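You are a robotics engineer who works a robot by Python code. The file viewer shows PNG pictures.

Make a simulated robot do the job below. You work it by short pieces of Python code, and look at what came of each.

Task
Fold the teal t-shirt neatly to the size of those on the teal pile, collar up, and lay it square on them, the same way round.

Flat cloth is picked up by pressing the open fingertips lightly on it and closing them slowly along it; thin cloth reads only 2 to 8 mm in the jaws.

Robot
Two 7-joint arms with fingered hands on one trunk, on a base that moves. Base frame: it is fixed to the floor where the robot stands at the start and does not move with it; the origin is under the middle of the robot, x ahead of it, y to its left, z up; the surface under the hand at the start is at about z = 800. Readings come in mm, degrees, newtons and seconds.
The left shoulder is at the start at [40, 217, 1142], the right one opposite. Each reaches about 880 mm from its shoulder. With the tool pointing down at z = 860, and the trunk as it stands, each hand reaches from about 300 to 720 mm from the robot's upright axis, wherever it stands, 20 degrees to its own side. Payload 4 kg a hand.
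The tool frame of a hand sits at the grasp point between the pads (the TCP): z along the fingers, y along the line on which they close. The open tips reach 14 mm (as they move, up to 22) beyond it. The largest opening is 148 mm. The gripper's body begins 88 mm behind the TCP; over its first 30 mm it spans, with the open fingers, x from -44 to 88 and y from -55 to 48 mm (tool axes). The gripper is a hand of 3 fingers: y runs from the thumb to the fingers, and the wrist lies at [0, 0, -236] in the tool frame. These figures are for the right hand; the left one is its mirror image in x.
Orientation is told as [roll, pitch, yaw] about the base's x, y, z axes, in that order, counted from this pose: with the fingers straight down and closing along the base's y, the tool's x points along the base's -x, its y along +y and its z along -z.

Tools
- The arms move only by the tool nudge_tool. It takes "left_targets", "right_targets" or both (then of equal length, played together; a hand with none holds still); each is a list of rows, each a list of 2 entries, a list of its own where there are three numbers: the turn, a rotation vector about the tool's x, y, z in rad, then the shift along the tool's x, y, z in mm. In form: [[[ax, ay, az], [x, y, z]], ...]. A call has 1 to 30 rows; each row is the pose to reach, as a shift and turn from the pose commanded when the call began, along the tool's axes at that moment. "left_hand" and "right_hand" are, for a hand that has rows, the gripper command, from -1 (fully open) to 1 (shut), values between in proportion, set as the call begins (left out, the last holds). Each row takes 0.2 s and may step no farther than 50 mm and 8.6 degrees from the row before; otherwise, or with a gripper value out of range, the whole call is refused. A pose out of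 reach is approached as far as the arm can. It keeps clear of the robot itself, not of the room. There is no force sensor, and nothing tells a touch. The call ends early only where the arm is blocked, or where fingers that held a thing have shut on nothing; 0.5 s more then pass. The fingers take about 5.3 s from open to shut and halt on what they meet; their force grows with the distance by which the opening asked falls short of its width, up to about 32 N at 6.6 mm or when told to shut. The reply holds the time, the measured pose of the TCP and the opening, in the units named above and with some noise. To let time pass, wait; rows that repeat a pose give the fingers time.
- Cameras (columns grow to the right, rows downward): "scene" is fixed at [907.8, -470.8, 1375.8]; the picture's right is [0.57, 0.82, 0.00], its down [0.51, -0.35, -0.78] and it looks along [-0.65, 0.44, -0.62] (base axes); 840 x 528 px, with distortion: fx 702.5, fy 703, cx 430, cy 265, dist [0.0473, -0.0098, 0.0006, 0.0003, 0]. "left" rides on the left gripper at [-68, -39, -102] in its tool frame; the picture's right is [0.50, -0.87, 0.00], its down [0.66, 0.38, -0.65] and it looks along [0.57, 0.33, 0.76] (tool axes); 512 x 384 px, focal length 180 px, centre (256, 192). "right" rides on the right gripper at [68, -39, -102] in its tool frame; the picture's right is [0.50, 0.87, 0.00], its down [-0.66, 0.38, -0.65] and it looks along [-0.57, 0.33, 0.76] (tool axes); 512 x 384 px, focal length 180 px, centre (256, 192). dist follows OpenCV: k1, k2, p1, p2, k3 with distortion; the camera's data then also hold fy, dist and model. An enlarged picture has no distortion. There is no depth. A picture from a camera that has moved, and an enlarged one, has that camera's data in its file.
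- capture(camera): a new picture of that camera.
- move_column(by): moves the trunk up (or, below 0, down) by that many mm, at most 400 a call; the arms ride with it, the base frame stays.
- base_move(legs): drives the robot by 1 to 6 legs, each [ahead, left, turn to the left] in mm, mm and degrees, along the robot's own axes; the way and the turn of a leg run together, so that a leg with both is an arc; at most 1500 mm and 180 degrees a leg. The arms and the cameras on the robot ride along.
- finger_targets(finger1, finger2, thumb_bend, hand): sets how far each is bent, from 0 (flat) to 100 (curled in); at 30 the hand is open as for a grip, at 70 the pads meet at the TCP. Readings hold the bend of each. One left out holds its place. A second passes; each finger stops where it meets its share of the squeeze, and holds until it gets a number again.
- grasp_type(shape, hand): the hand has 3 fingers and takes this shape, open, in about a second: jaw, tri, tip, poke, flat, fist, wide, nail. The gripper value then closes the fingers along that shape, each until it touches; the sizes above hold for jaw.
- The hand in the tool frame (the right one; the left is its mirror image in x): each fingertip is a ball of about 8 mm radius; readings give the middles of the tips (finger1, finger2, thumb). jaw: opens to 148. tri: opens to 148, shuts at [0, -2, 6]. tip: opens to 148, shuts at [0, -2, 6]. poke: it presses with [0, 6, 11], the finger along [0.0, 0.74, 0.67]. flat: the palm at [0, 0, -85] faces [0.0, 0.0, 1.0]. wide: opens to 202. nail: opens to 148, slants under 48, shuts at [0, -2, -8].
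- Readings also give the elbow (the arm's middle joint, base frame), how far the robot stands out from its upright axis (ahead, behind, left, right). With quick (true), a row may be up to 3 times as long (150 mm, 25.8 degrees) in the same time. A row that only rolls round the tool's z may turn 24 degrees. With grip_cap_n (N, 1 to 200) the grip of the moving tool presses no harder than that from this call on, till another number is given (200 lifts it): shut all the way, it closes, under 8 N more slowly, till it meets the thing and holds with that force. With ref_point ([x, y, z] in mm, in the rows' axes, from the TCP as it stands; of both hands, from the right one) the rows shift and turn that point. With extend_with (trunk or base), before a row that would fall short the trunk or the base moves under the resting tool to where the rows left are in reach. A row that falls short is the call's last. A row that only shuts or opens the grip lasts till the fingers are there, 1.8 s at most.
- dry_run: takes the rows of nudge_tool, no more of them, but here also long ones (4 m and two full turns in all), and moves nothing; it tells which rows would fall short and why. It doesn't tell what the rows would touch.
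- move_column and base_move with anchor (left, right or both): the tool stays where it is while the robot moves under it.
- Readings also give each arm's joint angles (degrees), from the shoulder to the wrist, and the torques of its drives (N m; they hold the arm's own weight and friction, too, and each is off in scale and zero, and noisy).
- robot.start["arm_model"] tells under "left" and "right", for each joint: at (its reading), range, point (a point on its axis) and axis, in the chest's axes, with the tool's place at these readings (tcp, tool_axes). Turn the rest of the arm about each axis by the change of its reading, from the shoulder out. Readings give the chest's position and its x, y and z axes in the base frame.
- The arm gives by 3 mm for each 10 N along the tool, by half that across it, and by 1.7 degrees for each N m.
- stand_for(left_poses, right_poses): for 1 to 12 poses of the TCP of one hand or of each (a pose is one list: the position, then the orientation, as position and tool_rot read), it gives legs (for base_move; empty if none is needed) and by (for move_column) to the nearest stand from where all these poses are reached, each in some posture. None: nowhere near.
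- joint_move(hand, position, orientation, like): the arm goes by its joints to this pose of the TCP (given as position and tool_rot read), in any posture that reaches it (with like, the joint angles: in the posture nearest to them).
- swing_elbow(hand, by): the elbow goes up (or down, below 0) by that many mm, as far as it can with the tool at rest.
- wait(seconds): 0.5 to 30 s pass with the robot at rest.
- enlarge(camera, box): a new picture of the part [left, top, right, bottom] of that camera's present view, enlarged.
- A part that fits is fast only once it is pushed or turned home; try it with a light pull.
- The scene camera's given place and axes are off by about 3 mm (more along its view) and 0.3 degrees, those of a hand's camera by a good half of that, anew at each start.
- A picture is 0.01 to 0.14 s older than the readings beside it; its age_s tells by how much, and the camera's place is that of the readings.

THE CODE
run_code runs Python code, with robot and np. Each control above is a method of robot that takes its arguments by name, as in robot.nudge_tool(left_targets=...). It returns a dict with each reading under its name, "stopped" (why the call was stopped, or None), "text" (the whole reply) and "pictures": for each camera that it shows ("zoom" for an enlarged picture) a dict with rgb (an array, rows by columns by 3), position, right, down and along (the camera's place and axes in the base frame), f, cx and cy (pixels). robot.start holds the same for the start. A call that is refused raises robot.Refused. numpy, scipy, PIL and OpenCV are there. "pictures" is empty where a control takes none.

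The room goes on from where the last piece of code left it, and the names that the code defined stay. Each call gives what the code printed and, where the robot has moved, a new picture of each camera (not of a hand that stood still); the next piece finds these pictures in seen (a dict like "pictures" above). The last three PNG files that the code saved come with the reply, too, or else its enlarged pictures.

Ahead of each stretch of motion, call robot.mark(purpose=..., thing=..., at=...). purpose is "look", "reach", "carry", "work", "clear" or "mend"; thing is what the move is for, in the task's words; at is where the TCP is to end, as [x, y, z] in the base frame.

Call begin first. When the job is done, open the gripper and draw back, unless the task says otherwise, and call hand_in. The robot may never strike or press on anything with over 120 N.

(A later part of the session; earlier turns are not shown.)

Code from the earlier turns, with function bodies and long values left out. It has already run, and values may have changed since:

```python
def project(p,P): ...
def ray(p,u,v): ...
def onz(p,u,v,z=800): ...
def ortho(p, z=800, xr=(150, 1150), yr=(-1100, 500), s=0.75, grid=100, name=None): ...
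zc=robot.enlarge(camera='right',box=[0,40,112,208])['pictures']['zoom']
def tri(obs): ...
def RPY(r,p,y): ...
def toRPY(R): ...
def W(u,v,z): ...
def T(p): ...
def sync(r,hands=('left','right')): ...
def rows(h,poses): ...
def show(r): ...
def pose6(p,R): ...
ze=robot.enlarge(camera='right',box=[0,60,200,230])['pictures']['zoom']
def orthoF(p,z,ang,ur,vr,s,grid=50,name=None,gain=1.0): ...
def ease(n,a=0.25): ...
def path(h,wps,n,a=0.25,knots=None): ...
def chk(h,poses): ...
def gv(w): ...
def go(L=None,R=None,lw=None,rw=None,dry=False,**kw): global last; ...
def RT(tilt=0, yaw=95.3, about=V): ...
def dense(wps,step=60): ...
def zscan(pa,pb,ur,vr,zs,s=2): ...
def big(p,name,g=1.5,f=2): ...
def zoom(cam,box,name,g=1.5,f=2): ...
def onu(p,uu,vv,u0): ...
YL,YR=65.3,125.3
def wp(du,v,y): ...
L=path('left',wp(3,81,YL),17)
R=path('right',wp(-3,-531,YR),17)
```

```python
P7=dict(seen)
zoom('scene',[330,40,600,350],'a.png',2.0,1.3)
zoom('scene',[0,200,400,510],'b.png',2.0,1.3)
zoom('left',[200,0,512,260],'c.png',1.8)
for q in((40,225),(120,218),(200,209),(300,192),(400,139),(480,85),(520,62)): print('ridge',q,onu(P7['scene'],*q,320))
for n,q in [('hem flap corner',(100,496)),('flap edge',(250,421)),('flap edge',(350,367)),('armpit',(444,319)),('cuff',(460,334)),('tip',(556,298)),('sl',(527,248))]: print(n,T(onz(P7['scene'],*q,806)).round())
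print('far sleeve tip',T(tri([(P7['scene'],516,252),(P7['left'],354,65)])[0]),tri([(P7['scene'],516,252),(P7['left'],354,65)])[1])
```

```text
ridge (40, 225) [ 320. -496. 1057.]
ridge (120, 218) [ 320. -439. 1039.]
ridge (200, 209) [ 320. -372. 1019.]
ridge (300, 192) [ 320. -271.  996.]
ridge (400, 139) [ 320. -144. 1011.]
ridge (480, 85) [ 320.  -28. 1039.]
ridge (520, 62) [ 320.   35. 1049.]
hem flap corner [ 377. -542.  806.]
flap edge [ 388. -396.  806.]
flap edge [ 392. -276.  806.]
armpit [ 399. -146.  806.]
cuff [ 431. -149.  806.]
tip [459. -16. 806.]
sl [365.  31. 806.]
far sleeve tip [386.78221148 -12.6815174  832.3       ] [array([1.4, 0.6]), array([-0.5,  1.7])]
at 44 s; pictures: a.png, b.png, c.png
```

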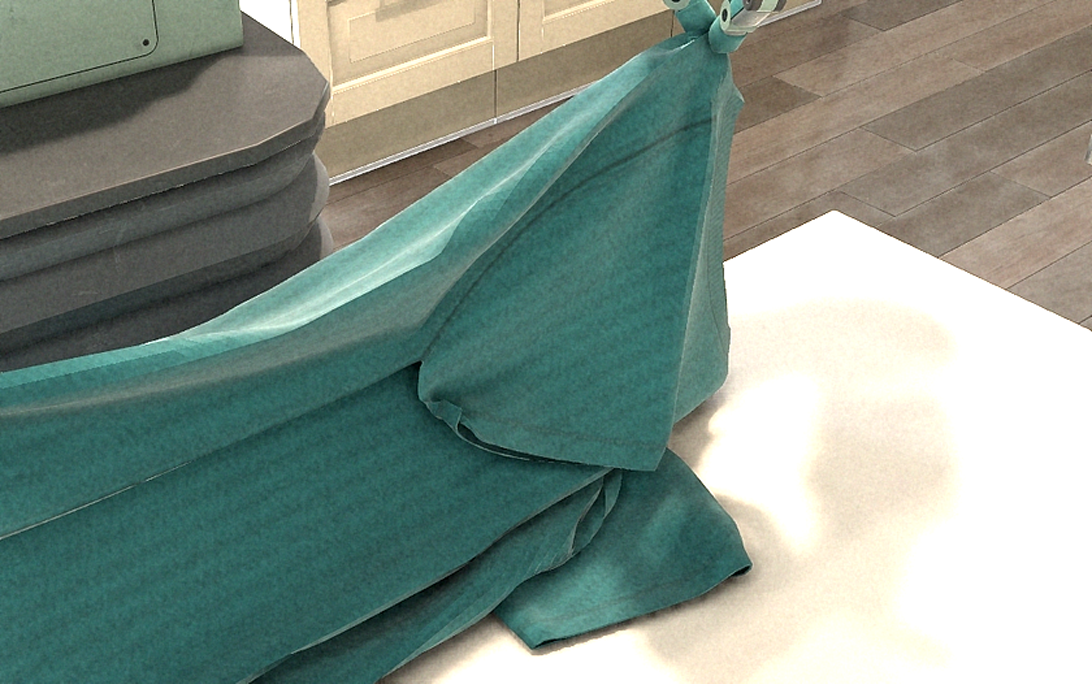

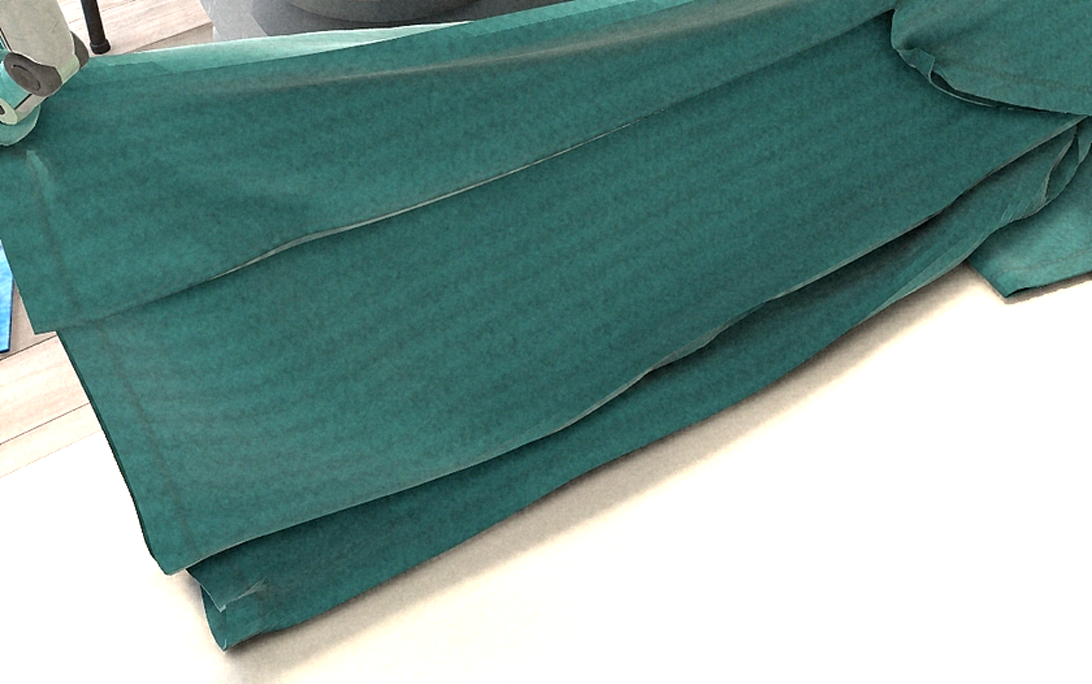

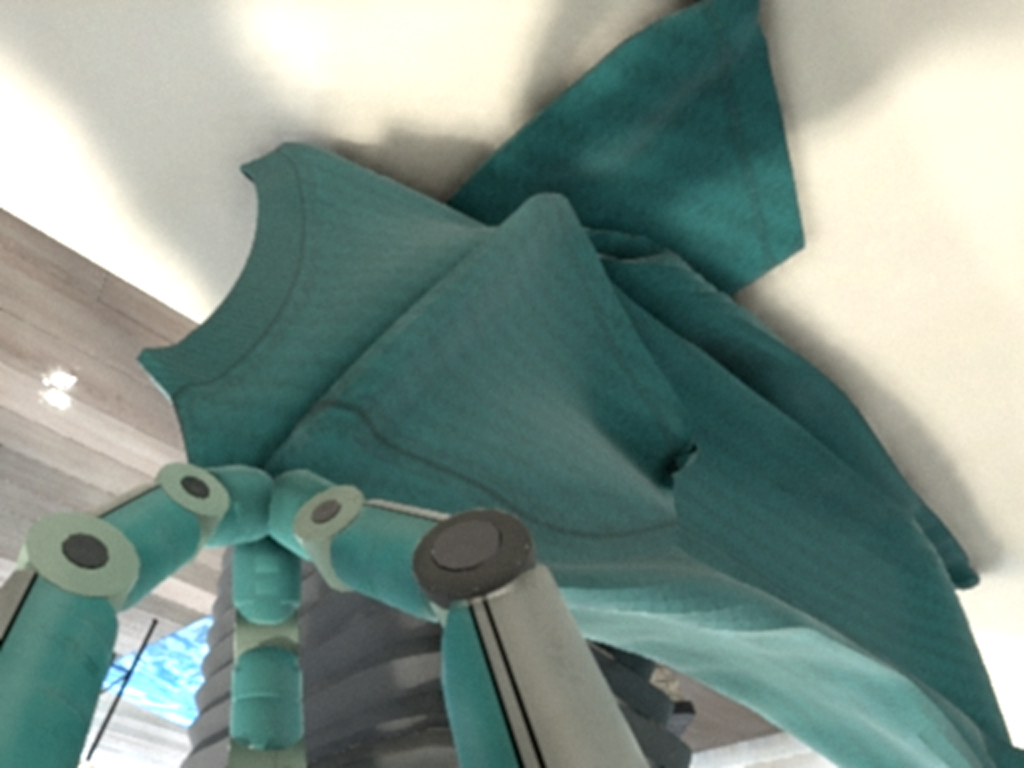

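```python
zoom('right',[150,0,330,180],'a.png',2.2)
zoom('scene',[0,330,200,510],'b.png',2.2,1.2)
for n,a,b in [('near hem corner',(100,496),(220,12)),('belly at hem',(77,461),(244,47)),('far hem corner',(14,351),(236,52))]:
    X,e=tri([(P7['scene'],*a),(P7['right'],*b)]); print(n,T(X).round(),e)
for u,t in((275,-20),(280,-16),(270,-24)):
    L=path('left',[(W(u+3,85,1070),RT(t,YL))],6); R=path('right',[(W(u-3,-535,1070),RT(t,YR))],6); go(L,R,dry=True)
```

```text
near hem corner [ 379. -541.  809.] [array([ 0.5, -0.4]), array([ 0.3, -0.3])]
belly at hem [ 335. -547.  817.] [array([-2. ,  1.3]), array([-1.1,  1. ])]
far hem corner [ 373. -552.  995.] [array([-3.8,  2.3]), array([-3.4,  3.3])]
{'left': (np.float64(11.0), np.float64(1.8)), 'right': (np.float64(11.0), np.float64(1.8))}
every row is in reach
left fingertips at the last pose, as now bent (base frame): [[268.0, 116.0, 1063.0], [258.0, 104.0, 1066.0], [272.0, 107.0, 1061.0]]
right fingertips at the last pose, as now bent (base frame): [[318.0, -516.0, 1062.0], [308.0, -506.0, 1068.0], [323.0, -504.0, 1061.0]]
{'left': (np.float64(10.0), np.float64(0.9)), 'right': (np.float64(10.0), np.float64(0.9))}
every row is in reach
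left fingertips at the last pose, as now bent (base frame): [[273.0, 117.0, 1063.0], [263.0, 105.0, 1066.0], [277.0, 108.0, 1062.0]]
right fingertips at the last pose, as now bent (base frame): [[323.0, -515.0, 1062.0], [313.0, -505.0, 1067.0], [328.0, -504.0, 1061.0]]
{'left': (np.float64(12.0), np.float64(2.7)), 'right': (np.float64(12.0), np.float64(2.7))}
every row is in reach
left fingertips at the last pose, as now bent (base frame): [[262.0, 116.0, 1063.0], [253.0, 104.0, 1067.0], [266.0, 107.0, 1061.0]]
right fingertips at the last pose, as now bent (base frame): [[312.0, -516.0, 1063.0], [303.0, -506.0, 1068.0], [317.0, -505.0, 1061.0]]
at 44 s; pictures: scene, a.png, b.png
```

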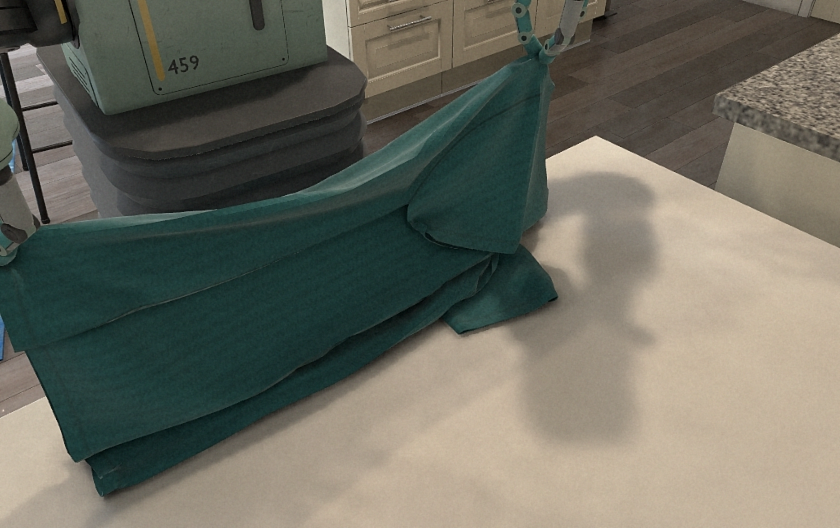

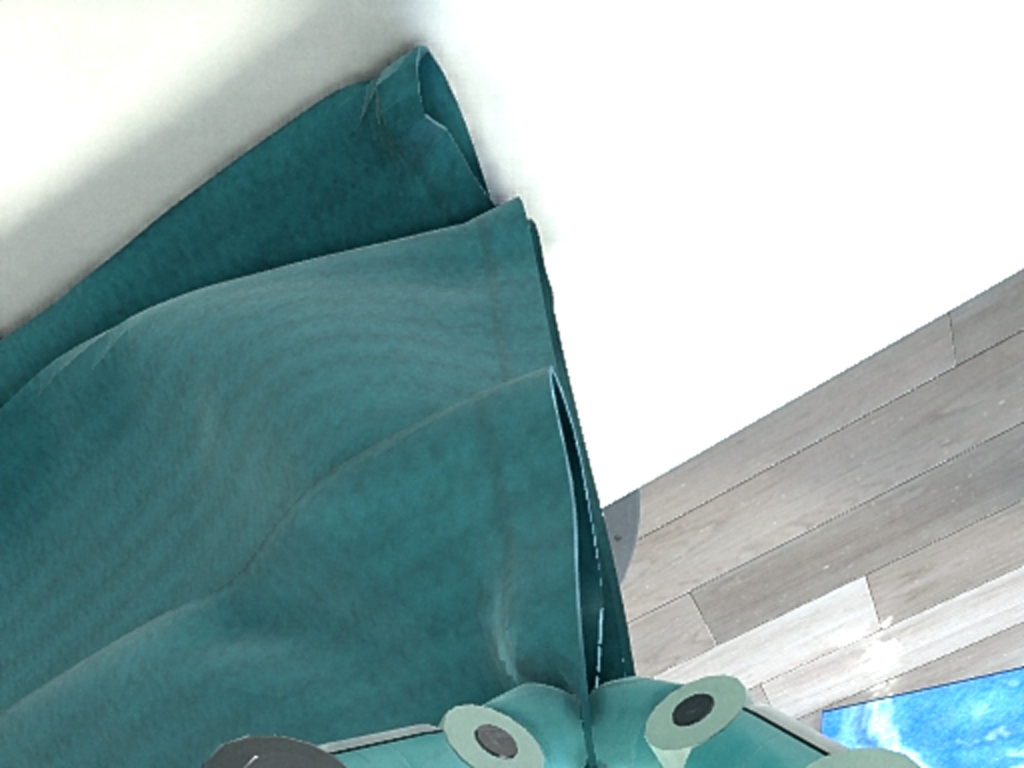

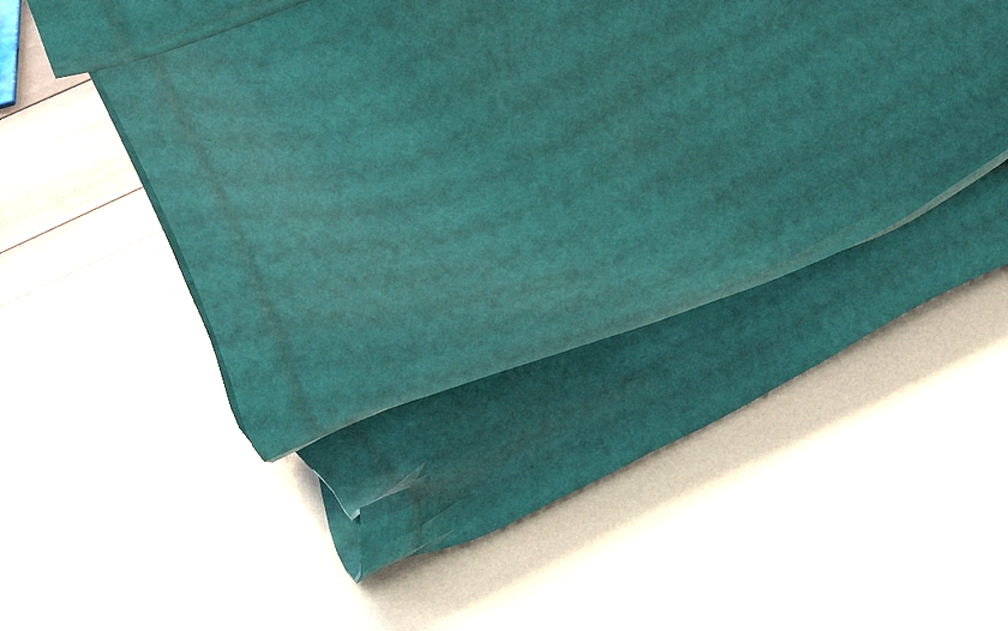

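```python
robot.mark(purpose='work',thing='teal t-shirt',at=W(267,-535,1082).round().tolist())
L=path('left',[(W(300,84,1080),RT(-17,YL)),(W(273,85,1082),RT(-22,YL))],7,a=0.35); R=path('right',[(W(294,-534,1080),RT(-17,YR)),(W(267,-535,1082),RT(-22,YR))],7,a=0.35)
d=go(L,R,dry=True)
if 'every row is in reach' in d['text']:
    r=go(L,R)
    sc=robot.capture(camera='scene')['pictures']['scene']; big(sc,'a.png',2.0,1.4)
```

```text
{'left': (np.float64(14.5), np.float64(2.5)), 'right': (np.float64(14.5), np.float64(2.5))}
every row is in reach
left fingertips at the last pose, as now bent (base frame): [[262.0, 116.0, 1075.0], [253.0, 104.0, 1079.0], [267.0, 107.0, 1073.0]]
right fingertips at the last pose, as now bent (base frame): [[312.0, -516.0, 1075.0], [303.0, -506.0, 1080.0], [318.0, -505.0, 1073.0]]
t 46.5 stopped None base [27.4, -222.4, -0.0] chest [33.5, -223.6, 1141.9]
left [262.7, 110.0, 1081.4] uvz [ 271.7   85.3 1081.4] [19.0, 10.8, 67.3] w 0.0 tips [[-6.0, 1.5, 6.1], [8.8, 5.7, 6.5], [0.0, -8.4, 5.8]] bend [71.0, 69.0, 70.0] 
   q [125.8, 72.5, -96.8, 128.5, -102.9, 147.6, -18.9] tq [9.38, -5.59, 4.33, -2.15, 0.64, 0.22, 0.08] elbow [184.0, 332.0, 1221.0]
right [315.4, -508.4, 1081.0] uvz [ 267.1 -535.4 1081. ] [19.0, -10.9, 123.7] w 0.0 tips [[5.3, 3.6, 7.4], [-8.0, 7.4, 4.9], [0.0, -7.1, 6.0]] bend [70.0, 69.0, 70.0] 
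   q [118.9, 58.6, -94.0, 122.5, -100.7, 140.6, -19.8] tq [9.0, -3.82, 6.27, -0.19, 0.21, 0.68, 0.09] elbow [259.0, -737.0, 1245.0]
left meas-cmd [-1.3  0.1 -0.6]
right meas-cmd [ 0.1 -0.4 -1. ]
at 47 s; pictures: scene, right, left, a.png
```

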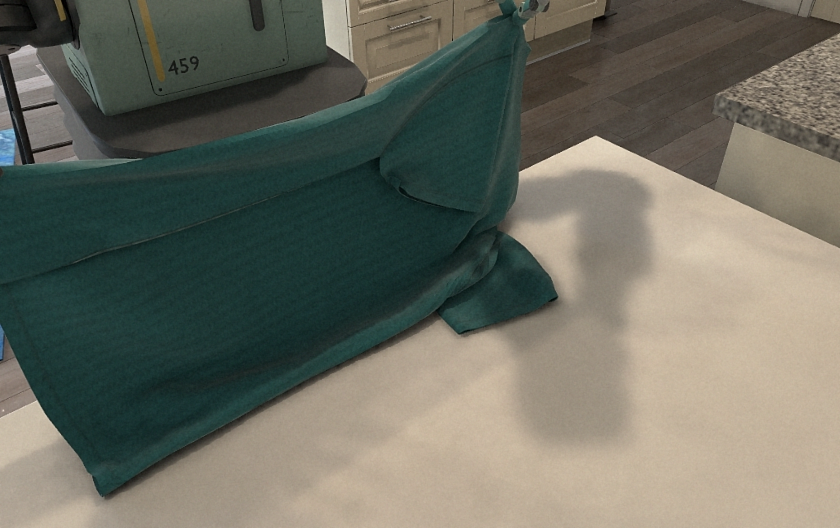

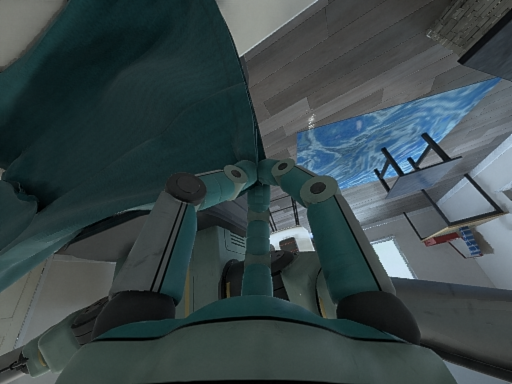

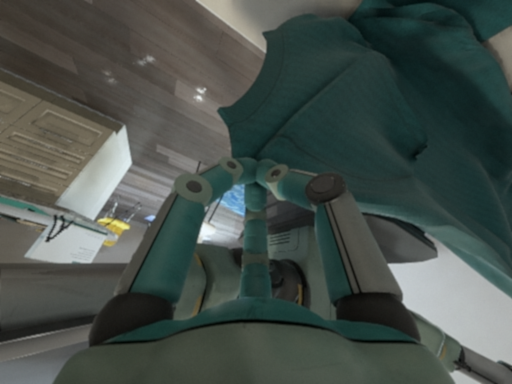

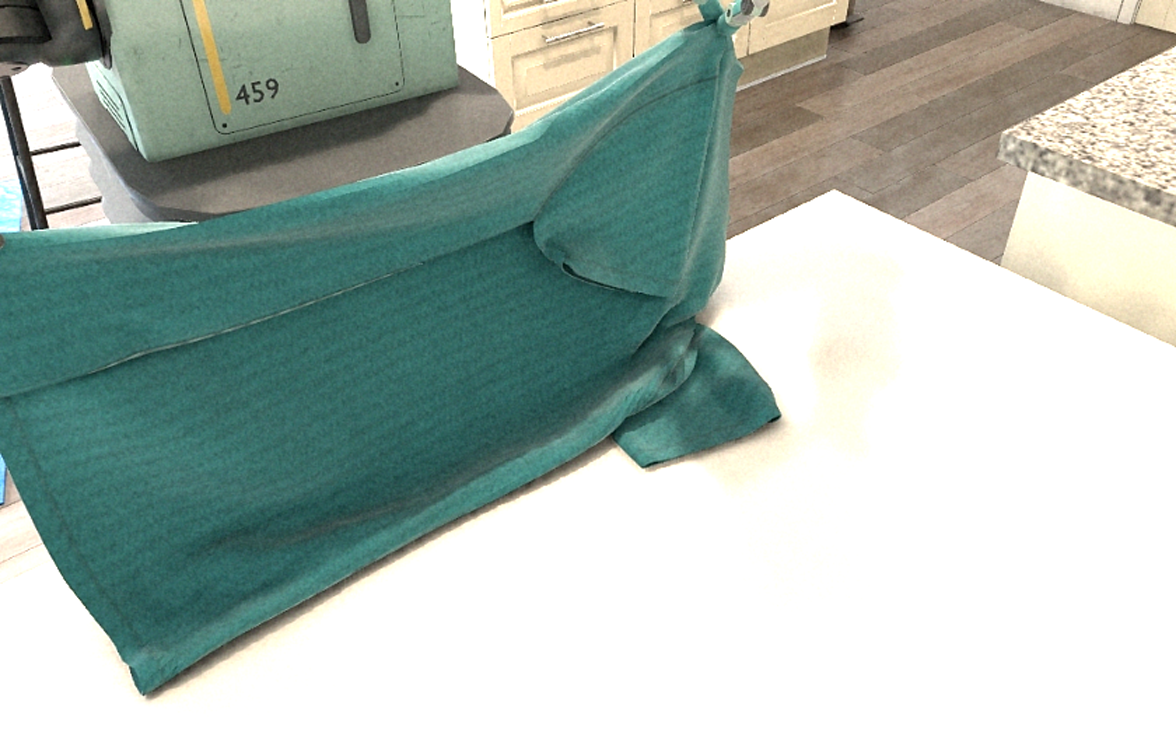

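```python
P8=dict(seen)
zoom('scene',[400,190,600,350],'a.png',2.4,1.3)
zoom('scene',[60,330,400,510],'b.png',2.4,1.3)
zoom('left',[250,0,512,200],'c.png',2.2)
for q in((40,166),(120,159),(200,146),(300,120),(380,91),(480,30)): print('ridge',q,onu(P8['scene'],*q,270))
```

```text
ridge (40, 166) [ 270. -473. 1078.]
ridge (120, 159) [ 270. -413. 1063.]
ridge (200, 146) [ 270. -341. 1051.]
ridge (300, 120) [ 270. -233. 1043.]
ridge (380, 91) [ 270. -131. 1045.]
ridge (480, 30) [ 270.   16. 1077.]
at 48 s; pictures: a.png, b.png, c.png
```

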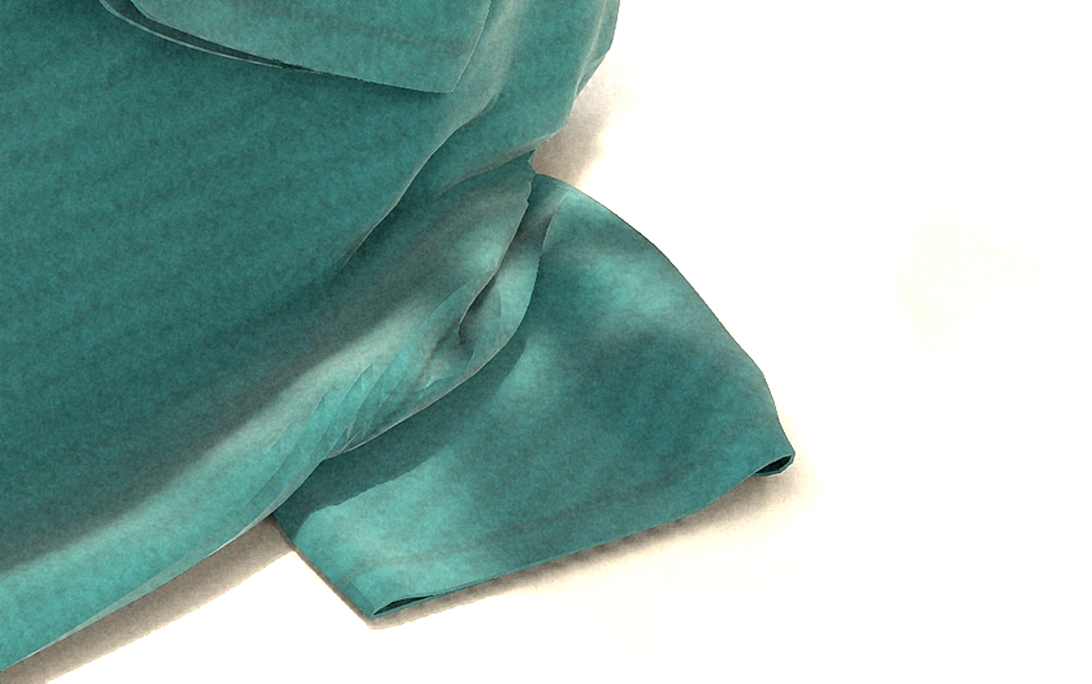

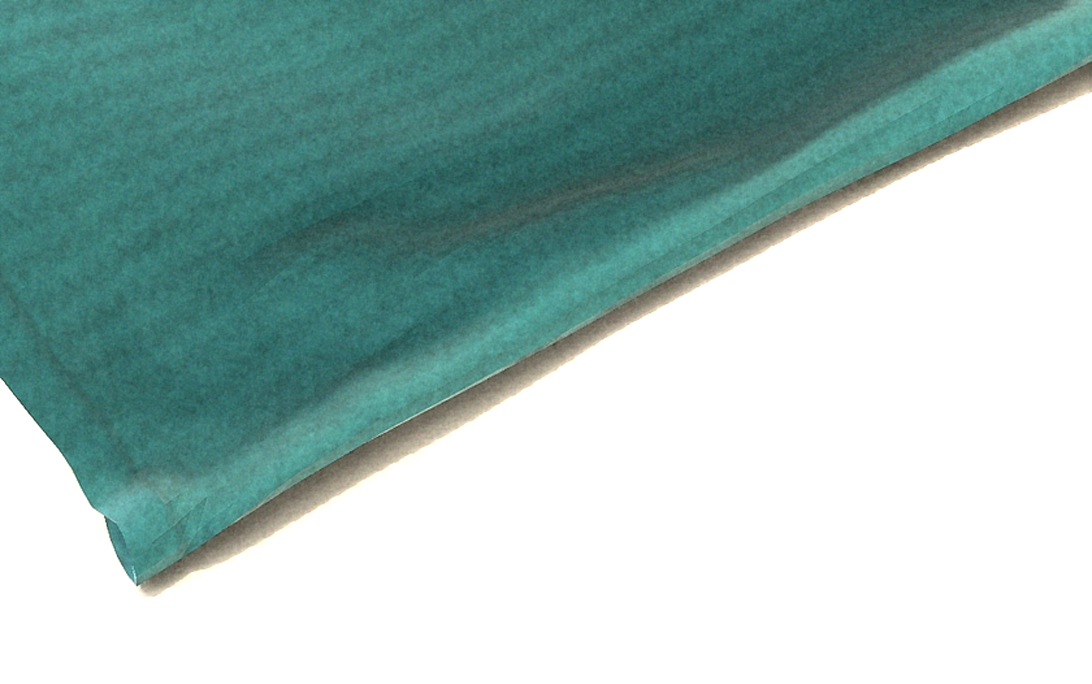

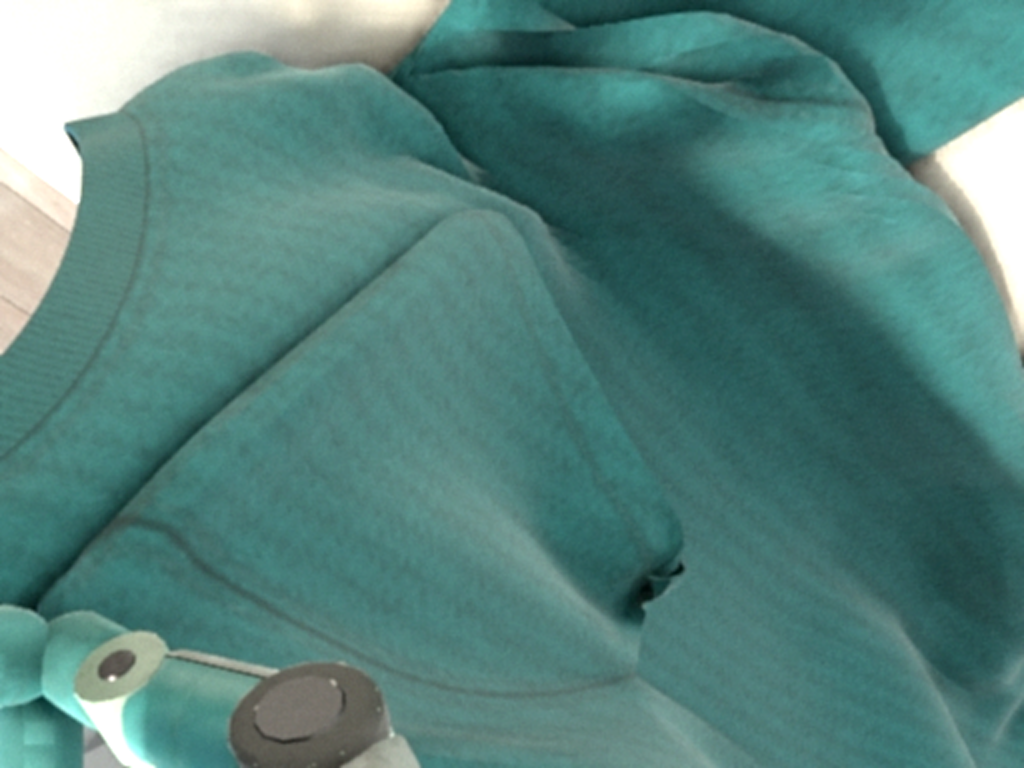

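```python
def up(v,y,du): return [(W(310+du,v,1150),RT(-10,y)),(W(420+du,v,1255),RT(12,y)),(W(580+du,v,1325),RT(30,y))]
def dn(v,y,du): return [(W(430+du,v,1200),RT(8,y)),(W(283+du,v,1075),RT(-18,y))]
def out(v,y,du): return [(W(400+du,v,920),RT(-20,y)),(W(556+du,v,822),RT(-20,y))]
go(up(87,YL,0)+dn(87,YL,0)+out(87,YL,0),up(-537,YR,0)+dn(-537,YR,0)+out(-537,YR,0),dry=True)
L=path('left',up(87,YL,0),16); R=path('right',up(-537,YR,0),16)
go(L,R,dry=True)
```

```text
{'left': (np.float64(195.3), np.float64(26.0)), 'right': (np.float64(195.3), np.float64(26.0))}
every row is in reach
left fingertips at the last pose, as now bent (base frame): [[545.0, 144.0, 816.0], [536.0, 132.0, 820.0], [550.0, 135.0, 815.0]]
right fingertips at the last pose, as now bent (base frame): [[601.0, -490.0, 815.0], [592.0, -480.0, 821.0], [607.0, -479.0, 814.0]]
{'left': (np.float64(34.6), np.float64(5.0)), 'right': (np.float64(34.7), np.float64(5.0))}
every row is in reach
left fingertips at the last pose, as now bent (base frame): [[571.0, 147.0, 1322.0], [563.0, 135.0, 1316.0], [576.0, 138.0, 1324.0]]
right fingertips at the last pose, as now bent (base frame): [[630.0, -489.0, 1319.0], [619.0, -479.0, 1316.0], [634.0, -478.0, 1323.0]]
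at 48 s; pictures: scene
```

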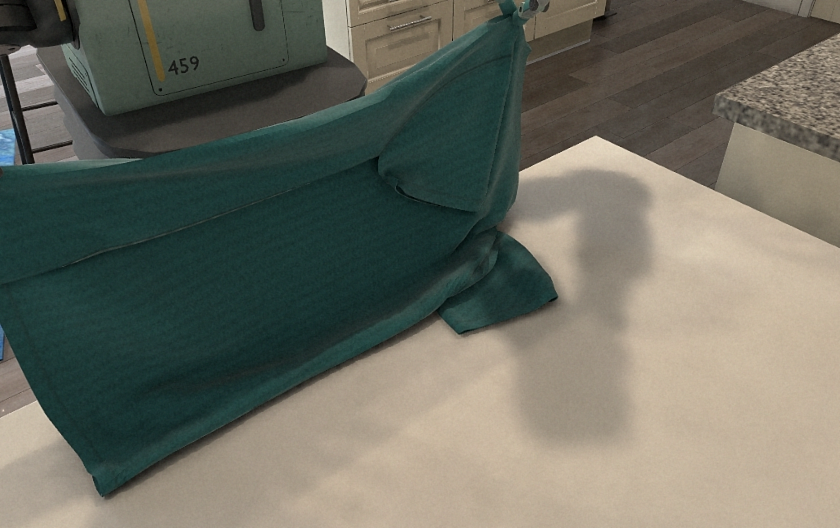

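```python
robot.mark(purpose='mend',thing='teal t-shirt',at=W(580,-537,1325).round().tolist())
L=path('left',up(87,YL,0),19); R=path('right',up(-537,YR,0),19)
r=go(L,R)
```

```text
t 51.8 stopped None base [27.4, -222.4, -0.0] chest [34.7, -223.4, 1141.9]
left [567.6, 141.2, 1325.6] uvz [ 578.2   88.2 1325.6] [-26.9, -14.6, 68.8] w 0.0 tips [[-6.0, 1.5, 6.1], [8.3, 5.2, 6.5], [0.0, -8.4, 5.8]] bend [71.0, 69.0, 70.0] 
   q [141.8, 44.9, -100.5, 72.7, -123.1, 124.7, -42.1] tq [13.97, -6.85, 4.08, -2.31, -0.26, -0.62, 0.1] elbow [247.0, 230.0, 1359.0]
right [626.5, -481.5, 1325.3] uvz [ 579.3 -537.3 1325.3] [-26.6, 14.5, 122.0] w 0.0 tips [[5.3, 3.6, 7.4], [-8.0, 7.4, 4.9], [0.0, -7.1, 6.0]] bend [70.0, 70.0, 70.0] 
   q [133.2, 31.6, -92.8, 61.7, -120.8, 120.4, -45.0] tq [11.9, -4.1, 5.4, -0.64, -0.37, -0.55, 0.0] elbow [309.0, -606.0, 1365.0]
left meas-cmd [-1.9  1.   0.6]
right meas-cmd [-0.6 -0.4  0.3]
at 52 s; pictures: scene, right, left
```

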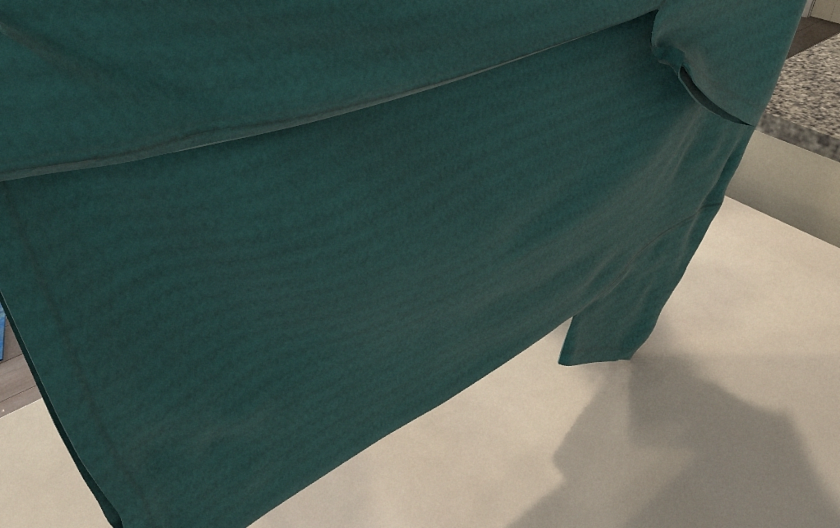

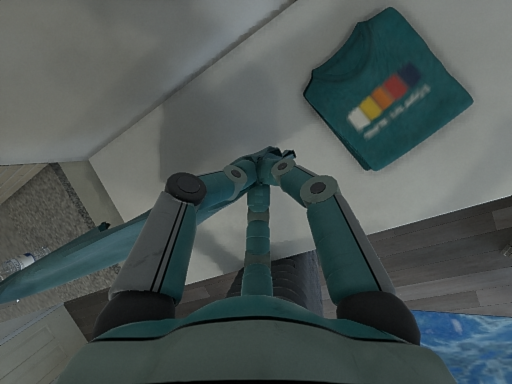

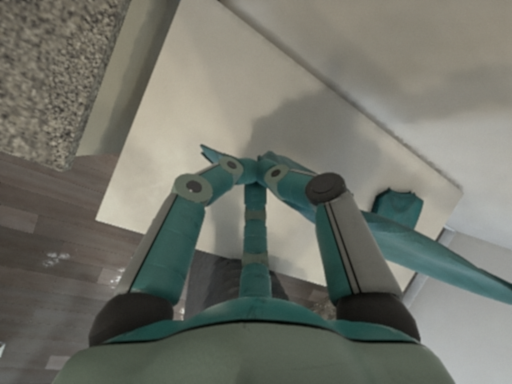

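```python
P9=dict(seen)
zp=zoom('right',[290,0,490,185],'a.png',1.8)
best=[]
for z in range(830,862,2):
    a=orthoF(zp,z,20,(330,420),(-1040,-935),2,grid=0).astype('f4')[...,0]; b=orthoF(ze,z,20,(330,420),(-1040,-935),2,grid=0).astype('f4')[...,0]
    a2=orthoF(zp,z,20,(350,420),(-850,-810),2,grid=0).astype('f4')[...,0]; b2=orthoF(zc,z,20,(350,420),(-850,-810),2,grid=0).astype('f4')[...,0]
    m=(b2>0)
    best.append((z,round(np.corrcoef(a.ravel(),b.ravel())[0,1],3),round(np.corrcoef(a2[m],b2[m])[0,1],3)))
print(best)
orthoF(zp,842,20,(170,610),(-1130,-730),2.2,gain=1.8,name='b.png')
for n,q in [('armpit',(573,317)),('cuff',(560,364)),('tip',(630,359)),('seam',(250,526)),('seam',(420,417))]: print(n,onu(P9['scene'],*q,580))
```

```text
[(830, np.float64(0.435), np.float64(0.375)), (832, np.float64(0.484), np.float64(0.399)), (834, np.float64(0.516), np.float64(0.508)), (836, np.float64(0.53), np.float64(0.698)), (838, np.float64(0.529), np.float64(0.882)), (840, np.float64(0.517), np.float64(0.947)), (842, np.float64(0.495), np.float64(0.918)), (844, np.float64(0.467), np.float64(0.843)), (846, np.float64(0.437), np.float64(0.754)), (848, np.float64(0.407), np.float64(0.661)), (850, np.float64(0.38), np.float64(0.564)), (852, np.float64(0.359), np.float64(0.463)), (854, np.float64(0.342), np.float64(0.357)), (856, np.float64(0.33), np.float64(0.238)), (858, np.float64(0.321), np.float64(0.102)), (860, np.float64(0.315), np.float64(-0.041))]
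armpit [ 580. -148.  939.]
cuff [ 580. -157.  882.]
tip [580. -28. 804.]
seam [ 580. -476.  942.]
seam [ 580. -329.  939.]
at 56 s; pictures: a.png, b.png
```

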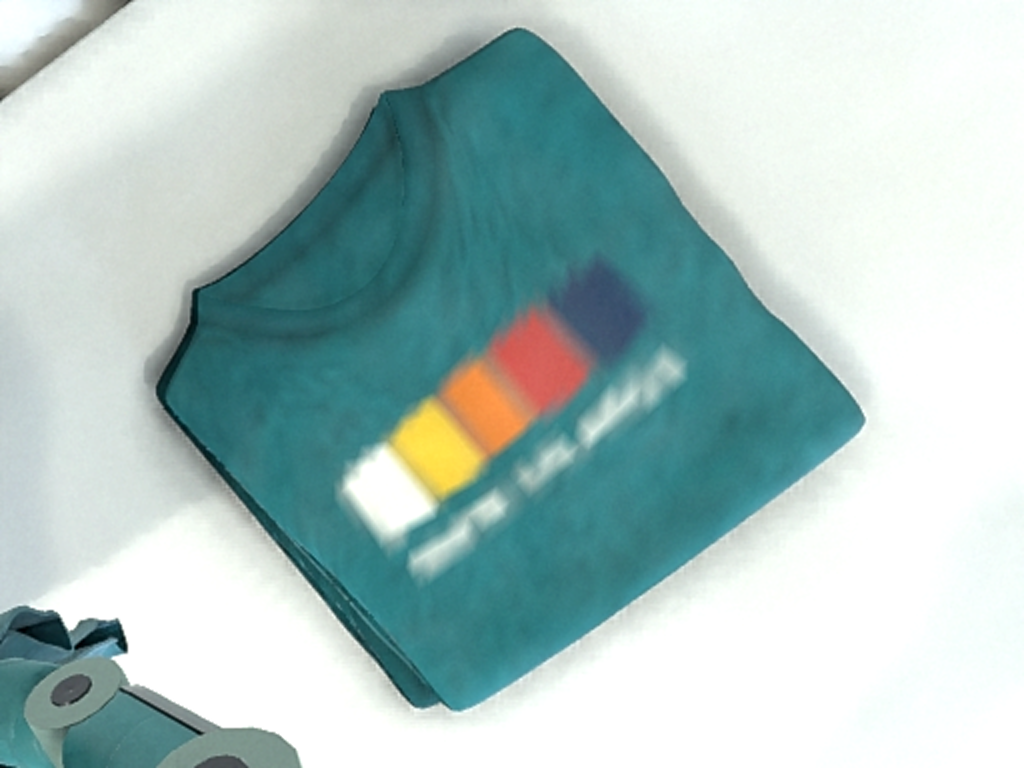

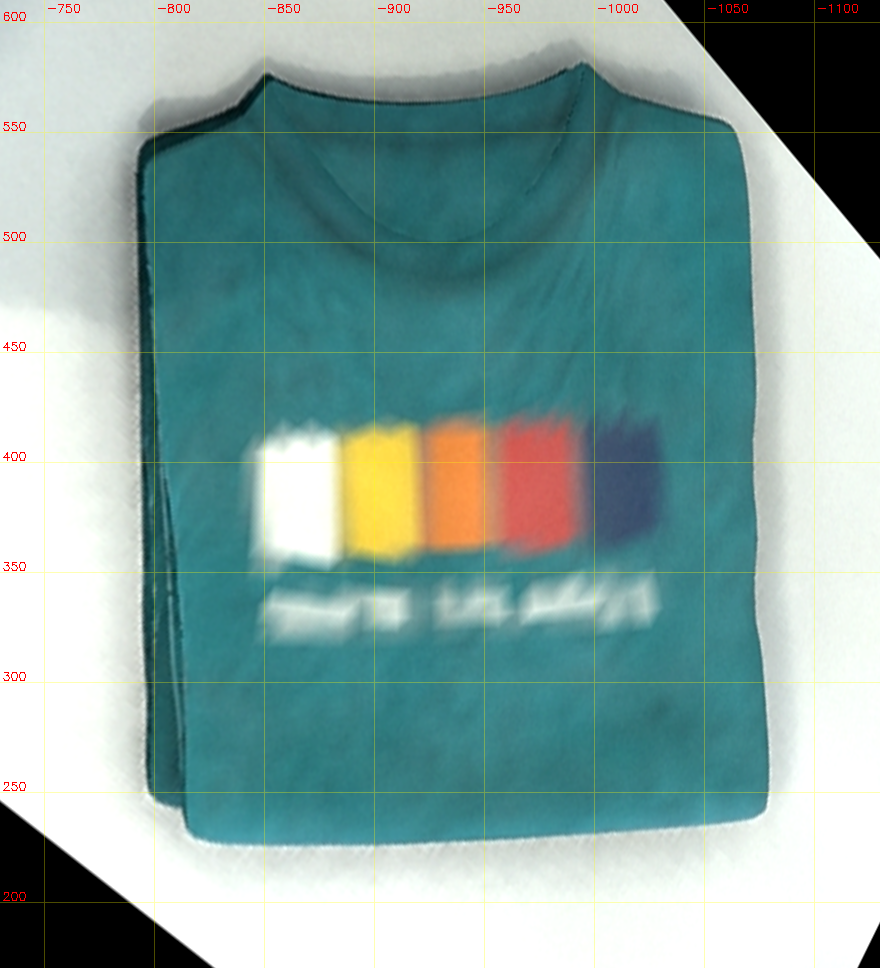

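```python
robot.mark(purpose='work',thing='teal t-shirt',at=W(272,-537,1078).round().tolist())
def dn(v,y): return [(W(426,v,1205),RT(8,y)),(W(272,v,1078),RT(-21,y))]
L=path('left',dn(87,YL),22,a=0.2); R=path('right',dn(-537,YR),22,a=0.2)
d=go(L,R,dry=True)
if 'every row is in reach' in d['text']:
    r=go(L,R)
    sc=robot.capture(camera='scene')['pictures']['scene']; big(sc,'a.png',2.0,1.4)
```

```text
{'left': (np.float64(22.4), np.float64(3.3)), 'right': (np.float64(22.4), np.float64(3.3))}
every row is in reach
left fingertips at the last pose, as now bent (base frame): [[261.0, 118.0, 1071.0], [252.0, 107.0, 1074.0], [266.0, 109.0, 1069.0]]
right fingertips at the last pose, as now bent (base frame): [[318.0, -518.0, 1071.0], [308.0, -508.0, 1076.0], [323.0, -506.0, 1069.0]]
t 61.0 stopped None base [27.4, -222.4, -0.0] chest [33.3, -223.7, 1141.5]
left [262.3, 111.9, 1077.1] uvz [ 271.5   87.2 1077.1] [18.0, 10.1, 67.0] w 0.0 tips [[-6.0, 1.5, 6.1], [7.8, 6.6, 6.0], [0.0, -8.4, 5.8]] bend [71.0, 69.0, 70.0] 
   q [131.7, 72.9, -103.7, 129.5, -101.0, 143.6, -17.6] tq [8.87, -6.75, 3.62, -2.63, 0.71, 0.43, 0.02] elbow [176.0, 333.0, 1227.0]
right [320.6, -510.6, 1077.6] uvz [ 272.1 -538.  1077.6] [18.0, -10.5, 123.8] w 0.0 tips [[5.3, 3.6, 7.4], [-8.0, 7.4, 4.9], [0.0, -7.1, 6.0]] bend [70.0, 69.0, 70.0] 
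   q [118.3, 59.0, -93.6, 122.2, -102.0, 140.4, -20.3] tq [9.17, -3.6, 5.87, -0.28, 0.24, 0.67, 0.0] elbow [259.0, -738.0, 1242.0]
left meas-cmd [-0.5  0.1 -0.9]
right meas-cmd [ 0.2 -1.  -0.4]
at 61 s; pictures: scene, right, left, a.png
```

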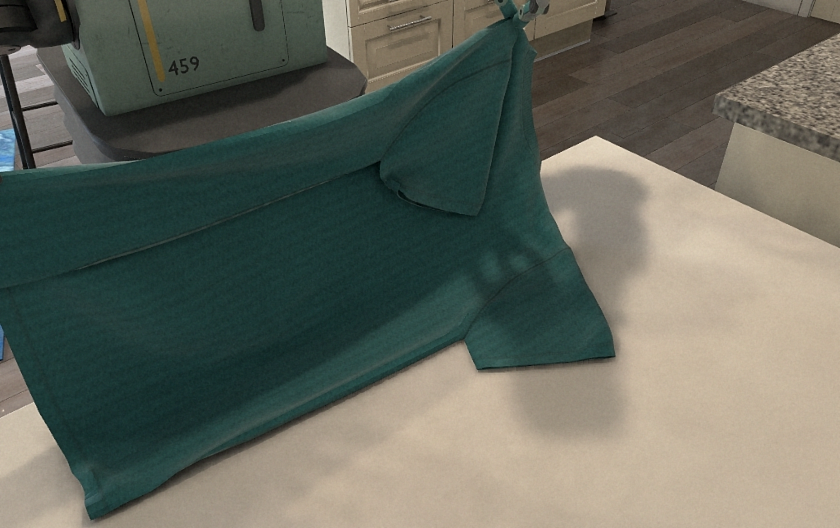

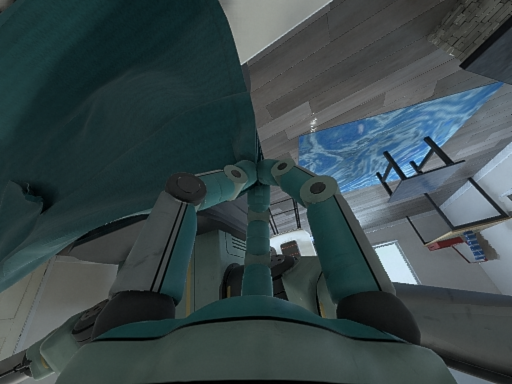

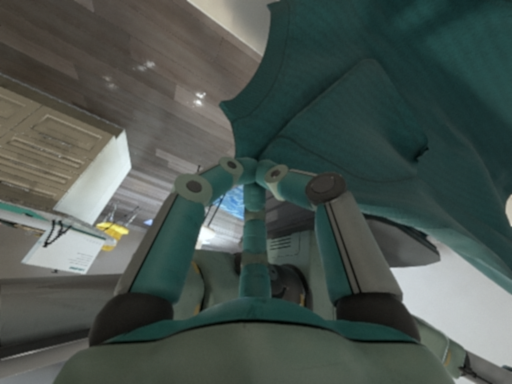

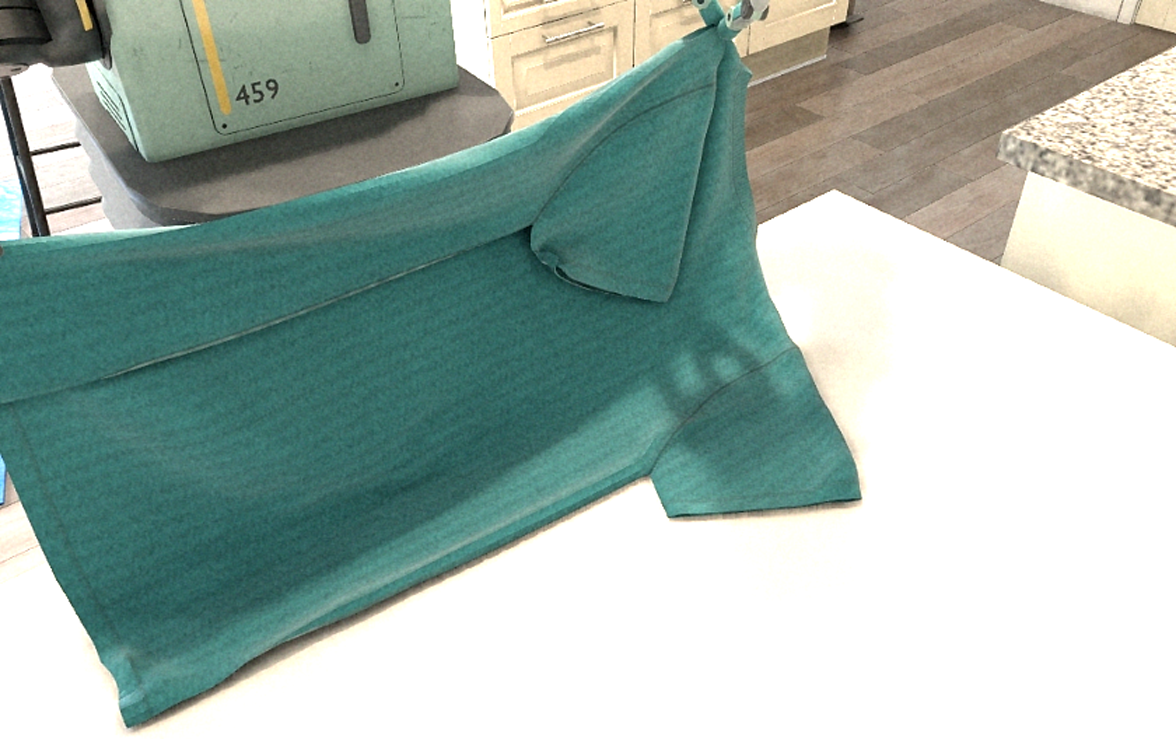

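```python
P10=dict(seen)
for n,q in [('hem flap corner',(91,520)),('flap edge',(170,478)),('flap edge',(250,436)),('flap edge',(350,392)),('armpit',(464,339)),('cuff',(478,369)),('tip',(615,356)),('shoulder seam',(569,248))]: print(n,T(onz(P10['scene'],*q,806)).round())
X,e=tri([(P10['scene'],476,216),(P10['left'],372,58)]); print('far sleeve tip',T(X).round(),e)
X,e=tri([(P10['scene'],380,162),(P10['left'],420,188)]); print('far armpit',T(X).round(),e)
zoom('right',[150,0,330,180],'a.png',2.4)
zoom('scene',[60,330,400,528],'b.png',2.2,1.3)
zoom('scene',[340,30,640,380],'c.png',2.2,1.3)
```

```text
hem flap corner [ 396. -556.  806.]
flap edge [ 400. -485.  806.]
flap edge [ 405. -405.  806.]
flap edge [ 421. -297.  806.]
armpit [ 440. -151.  806.]
cuff [ 484. -170.  806.]
tip [567. -39. 806.]
shoulder seam [401.  74. 806.]
far sleeve tip [318. -18. 853.] [array([2. , 1.1]), array([-1. ,  2.7])]
far armpit [ 284. -149.  974.] [array([-2.8, -3.7]), array([ 1.7, -3.5])]
at 62 s; pictures: a.png, b.png, c.png
```

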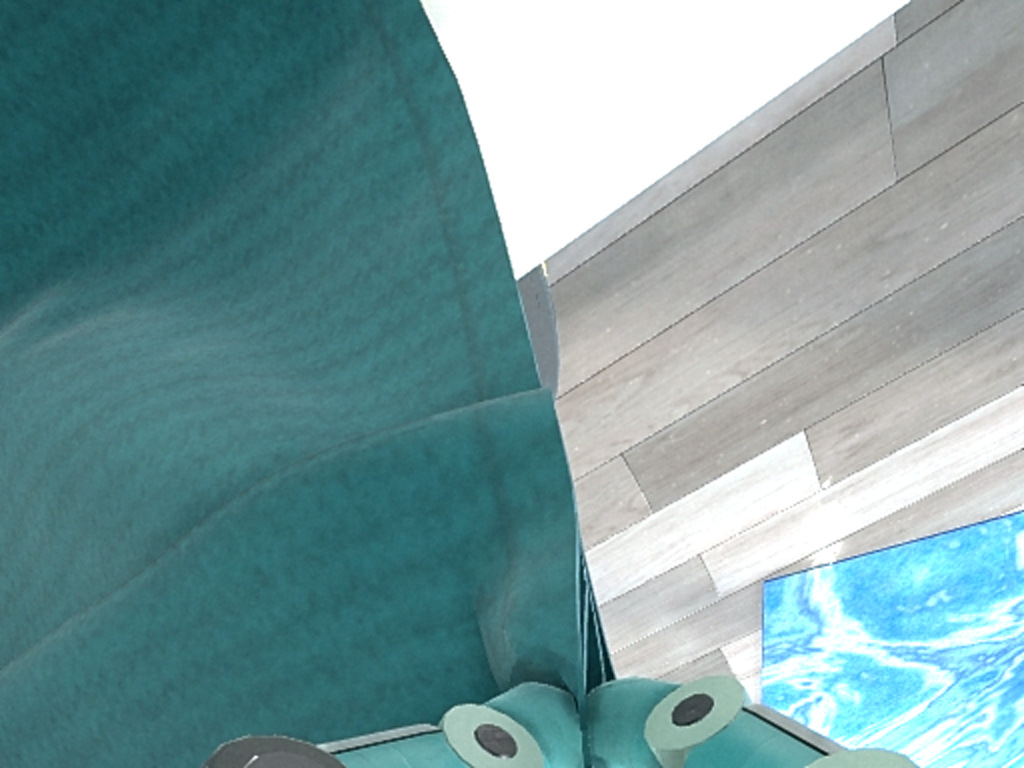

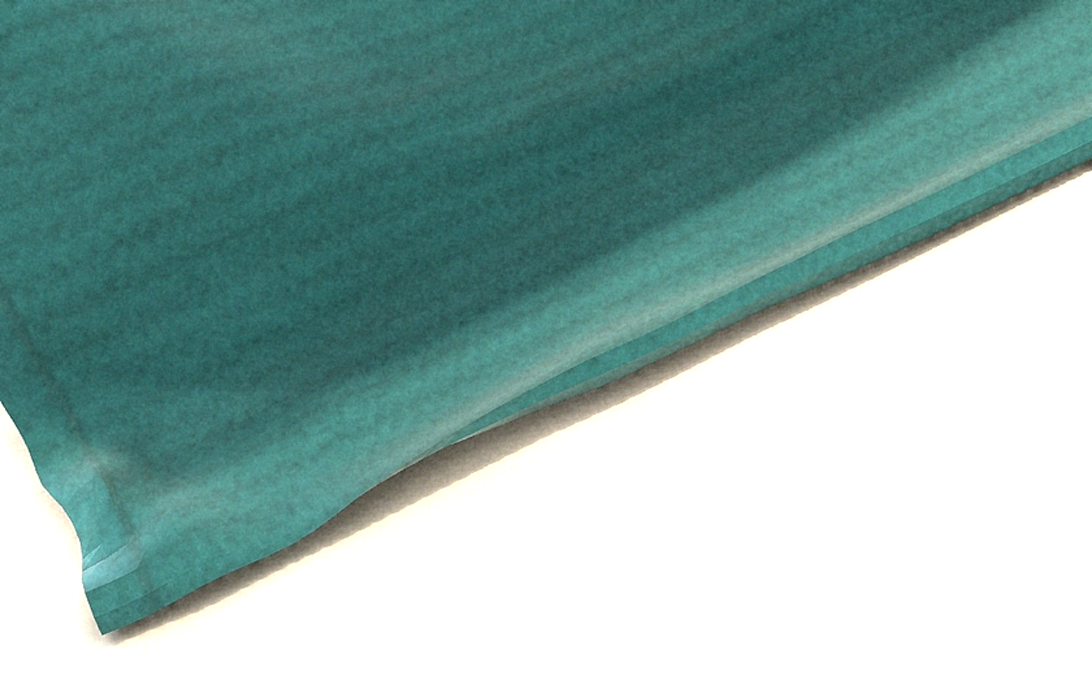

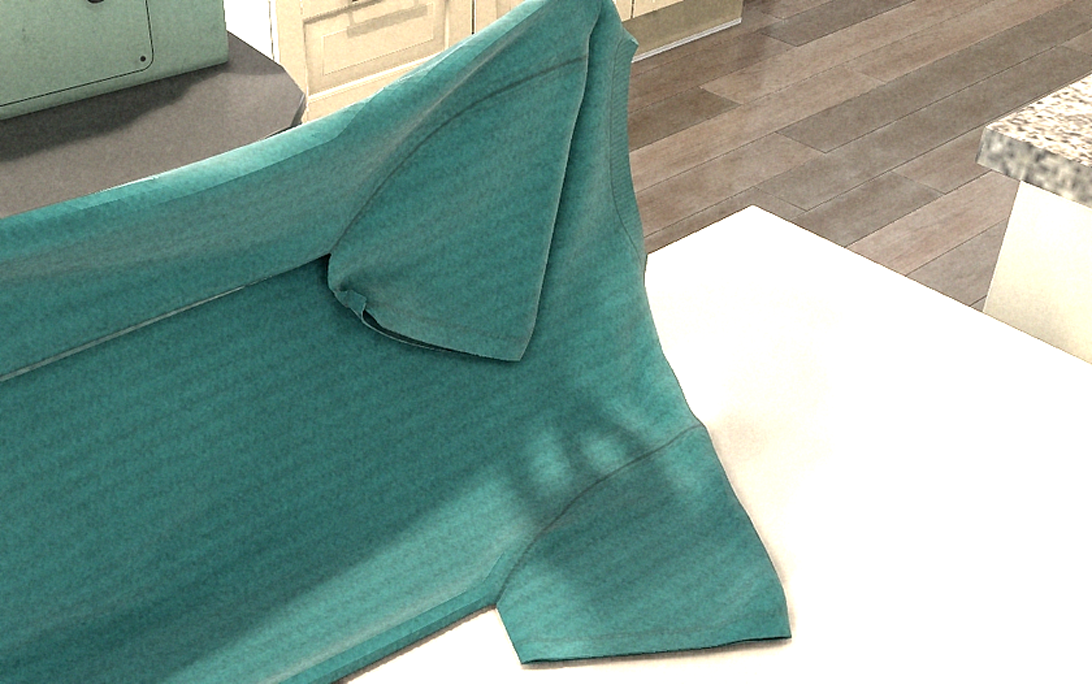

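```python
robot.mark(purpose='work',thing='teal t-shirt',at=W(533,-539,822).round().tolist())
kn=[0,.13,.75,1]
L=path('left',[(W(298,87,1035),RT(-20,YL)),(W(488,85,880),RT(-18,YL)),(W(583,83,822),RT(-16,YL))],22,a=0.2,knots=kn)
R=path('right',[(W(284,-537,1035),RT(-21,YR)),(W(446,-538,880),RT(-21,YR)),(W(533,-539,822),RT(-20,YR))],22,a=0.2,knots=kn)
d=go(L,R,dry=True)
if 'every row is in reach' in d['text']:
    r=go(L,R)
```

```text
{'left': (np.float64(24.9), np.float64(0.5)), 'right': (np.float64(23.4), np.float64(0.2))}
every row is in reach
left fingertips at the last pose, as now bent (base frame): [[573.0, 142.0, 816.0], [563.0, 132.0, 820.0], [578.0, 133.0, 815.0]]
right fingertips at the last pose, as now bent (base frame): [[578.0, -494.0, 815.0], [569.0, -485.0, 820.0], [584.0, -483.0, 814.0]]
t 67.3 stopped None base [27.3, -222.4, -0.0] chest [35.5, -223.6, 1139.7]
left [573.5, 136.3, 822.7] uvz [583.6  82.7 822.7] [13.8, 7.9, 66.4] w 0.0 tips [[-6.0, 1.5, 6.1], [7.8, 6.6, 6.0], [0.0, -8.4, 5.8]] bend [71.0, 69.0, 70.0] 
   q [90.7, 39.1, -111.5, 60.1, -105.0, 104.4, -39.5] tq [19.68, 0.49, 4.11, -0.74, 0.08, -0.14, 0.09] elbow [371.0, 201.0, 1133.0]
right [581.2, -486.7, 822.2] uvz [ 533.8 -538.3  822.2] [17.2, -9.9, 123.9] w 0.0 tips [[5.3, 3.6, 7.4], [-8.0, 7.4, 4.9], [0.0, -7.1, 6.0]] bend [70.0, 69.0, 70.0] 
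   q [87.3, 27.7, -105.3, 57.3, -112.3, 113.4, -44.6] tq [15.11, 0.05, 5.61, 0.26, 0.04, 0.45, 0.03] elbow [406.0, -585.0, 1117.0]
left meas-cmd [ 0.7 -0.2  0.7]
right meas-cmd [0.7 0.8 0.2]
at 67 s; pictures: scene, right, left
```

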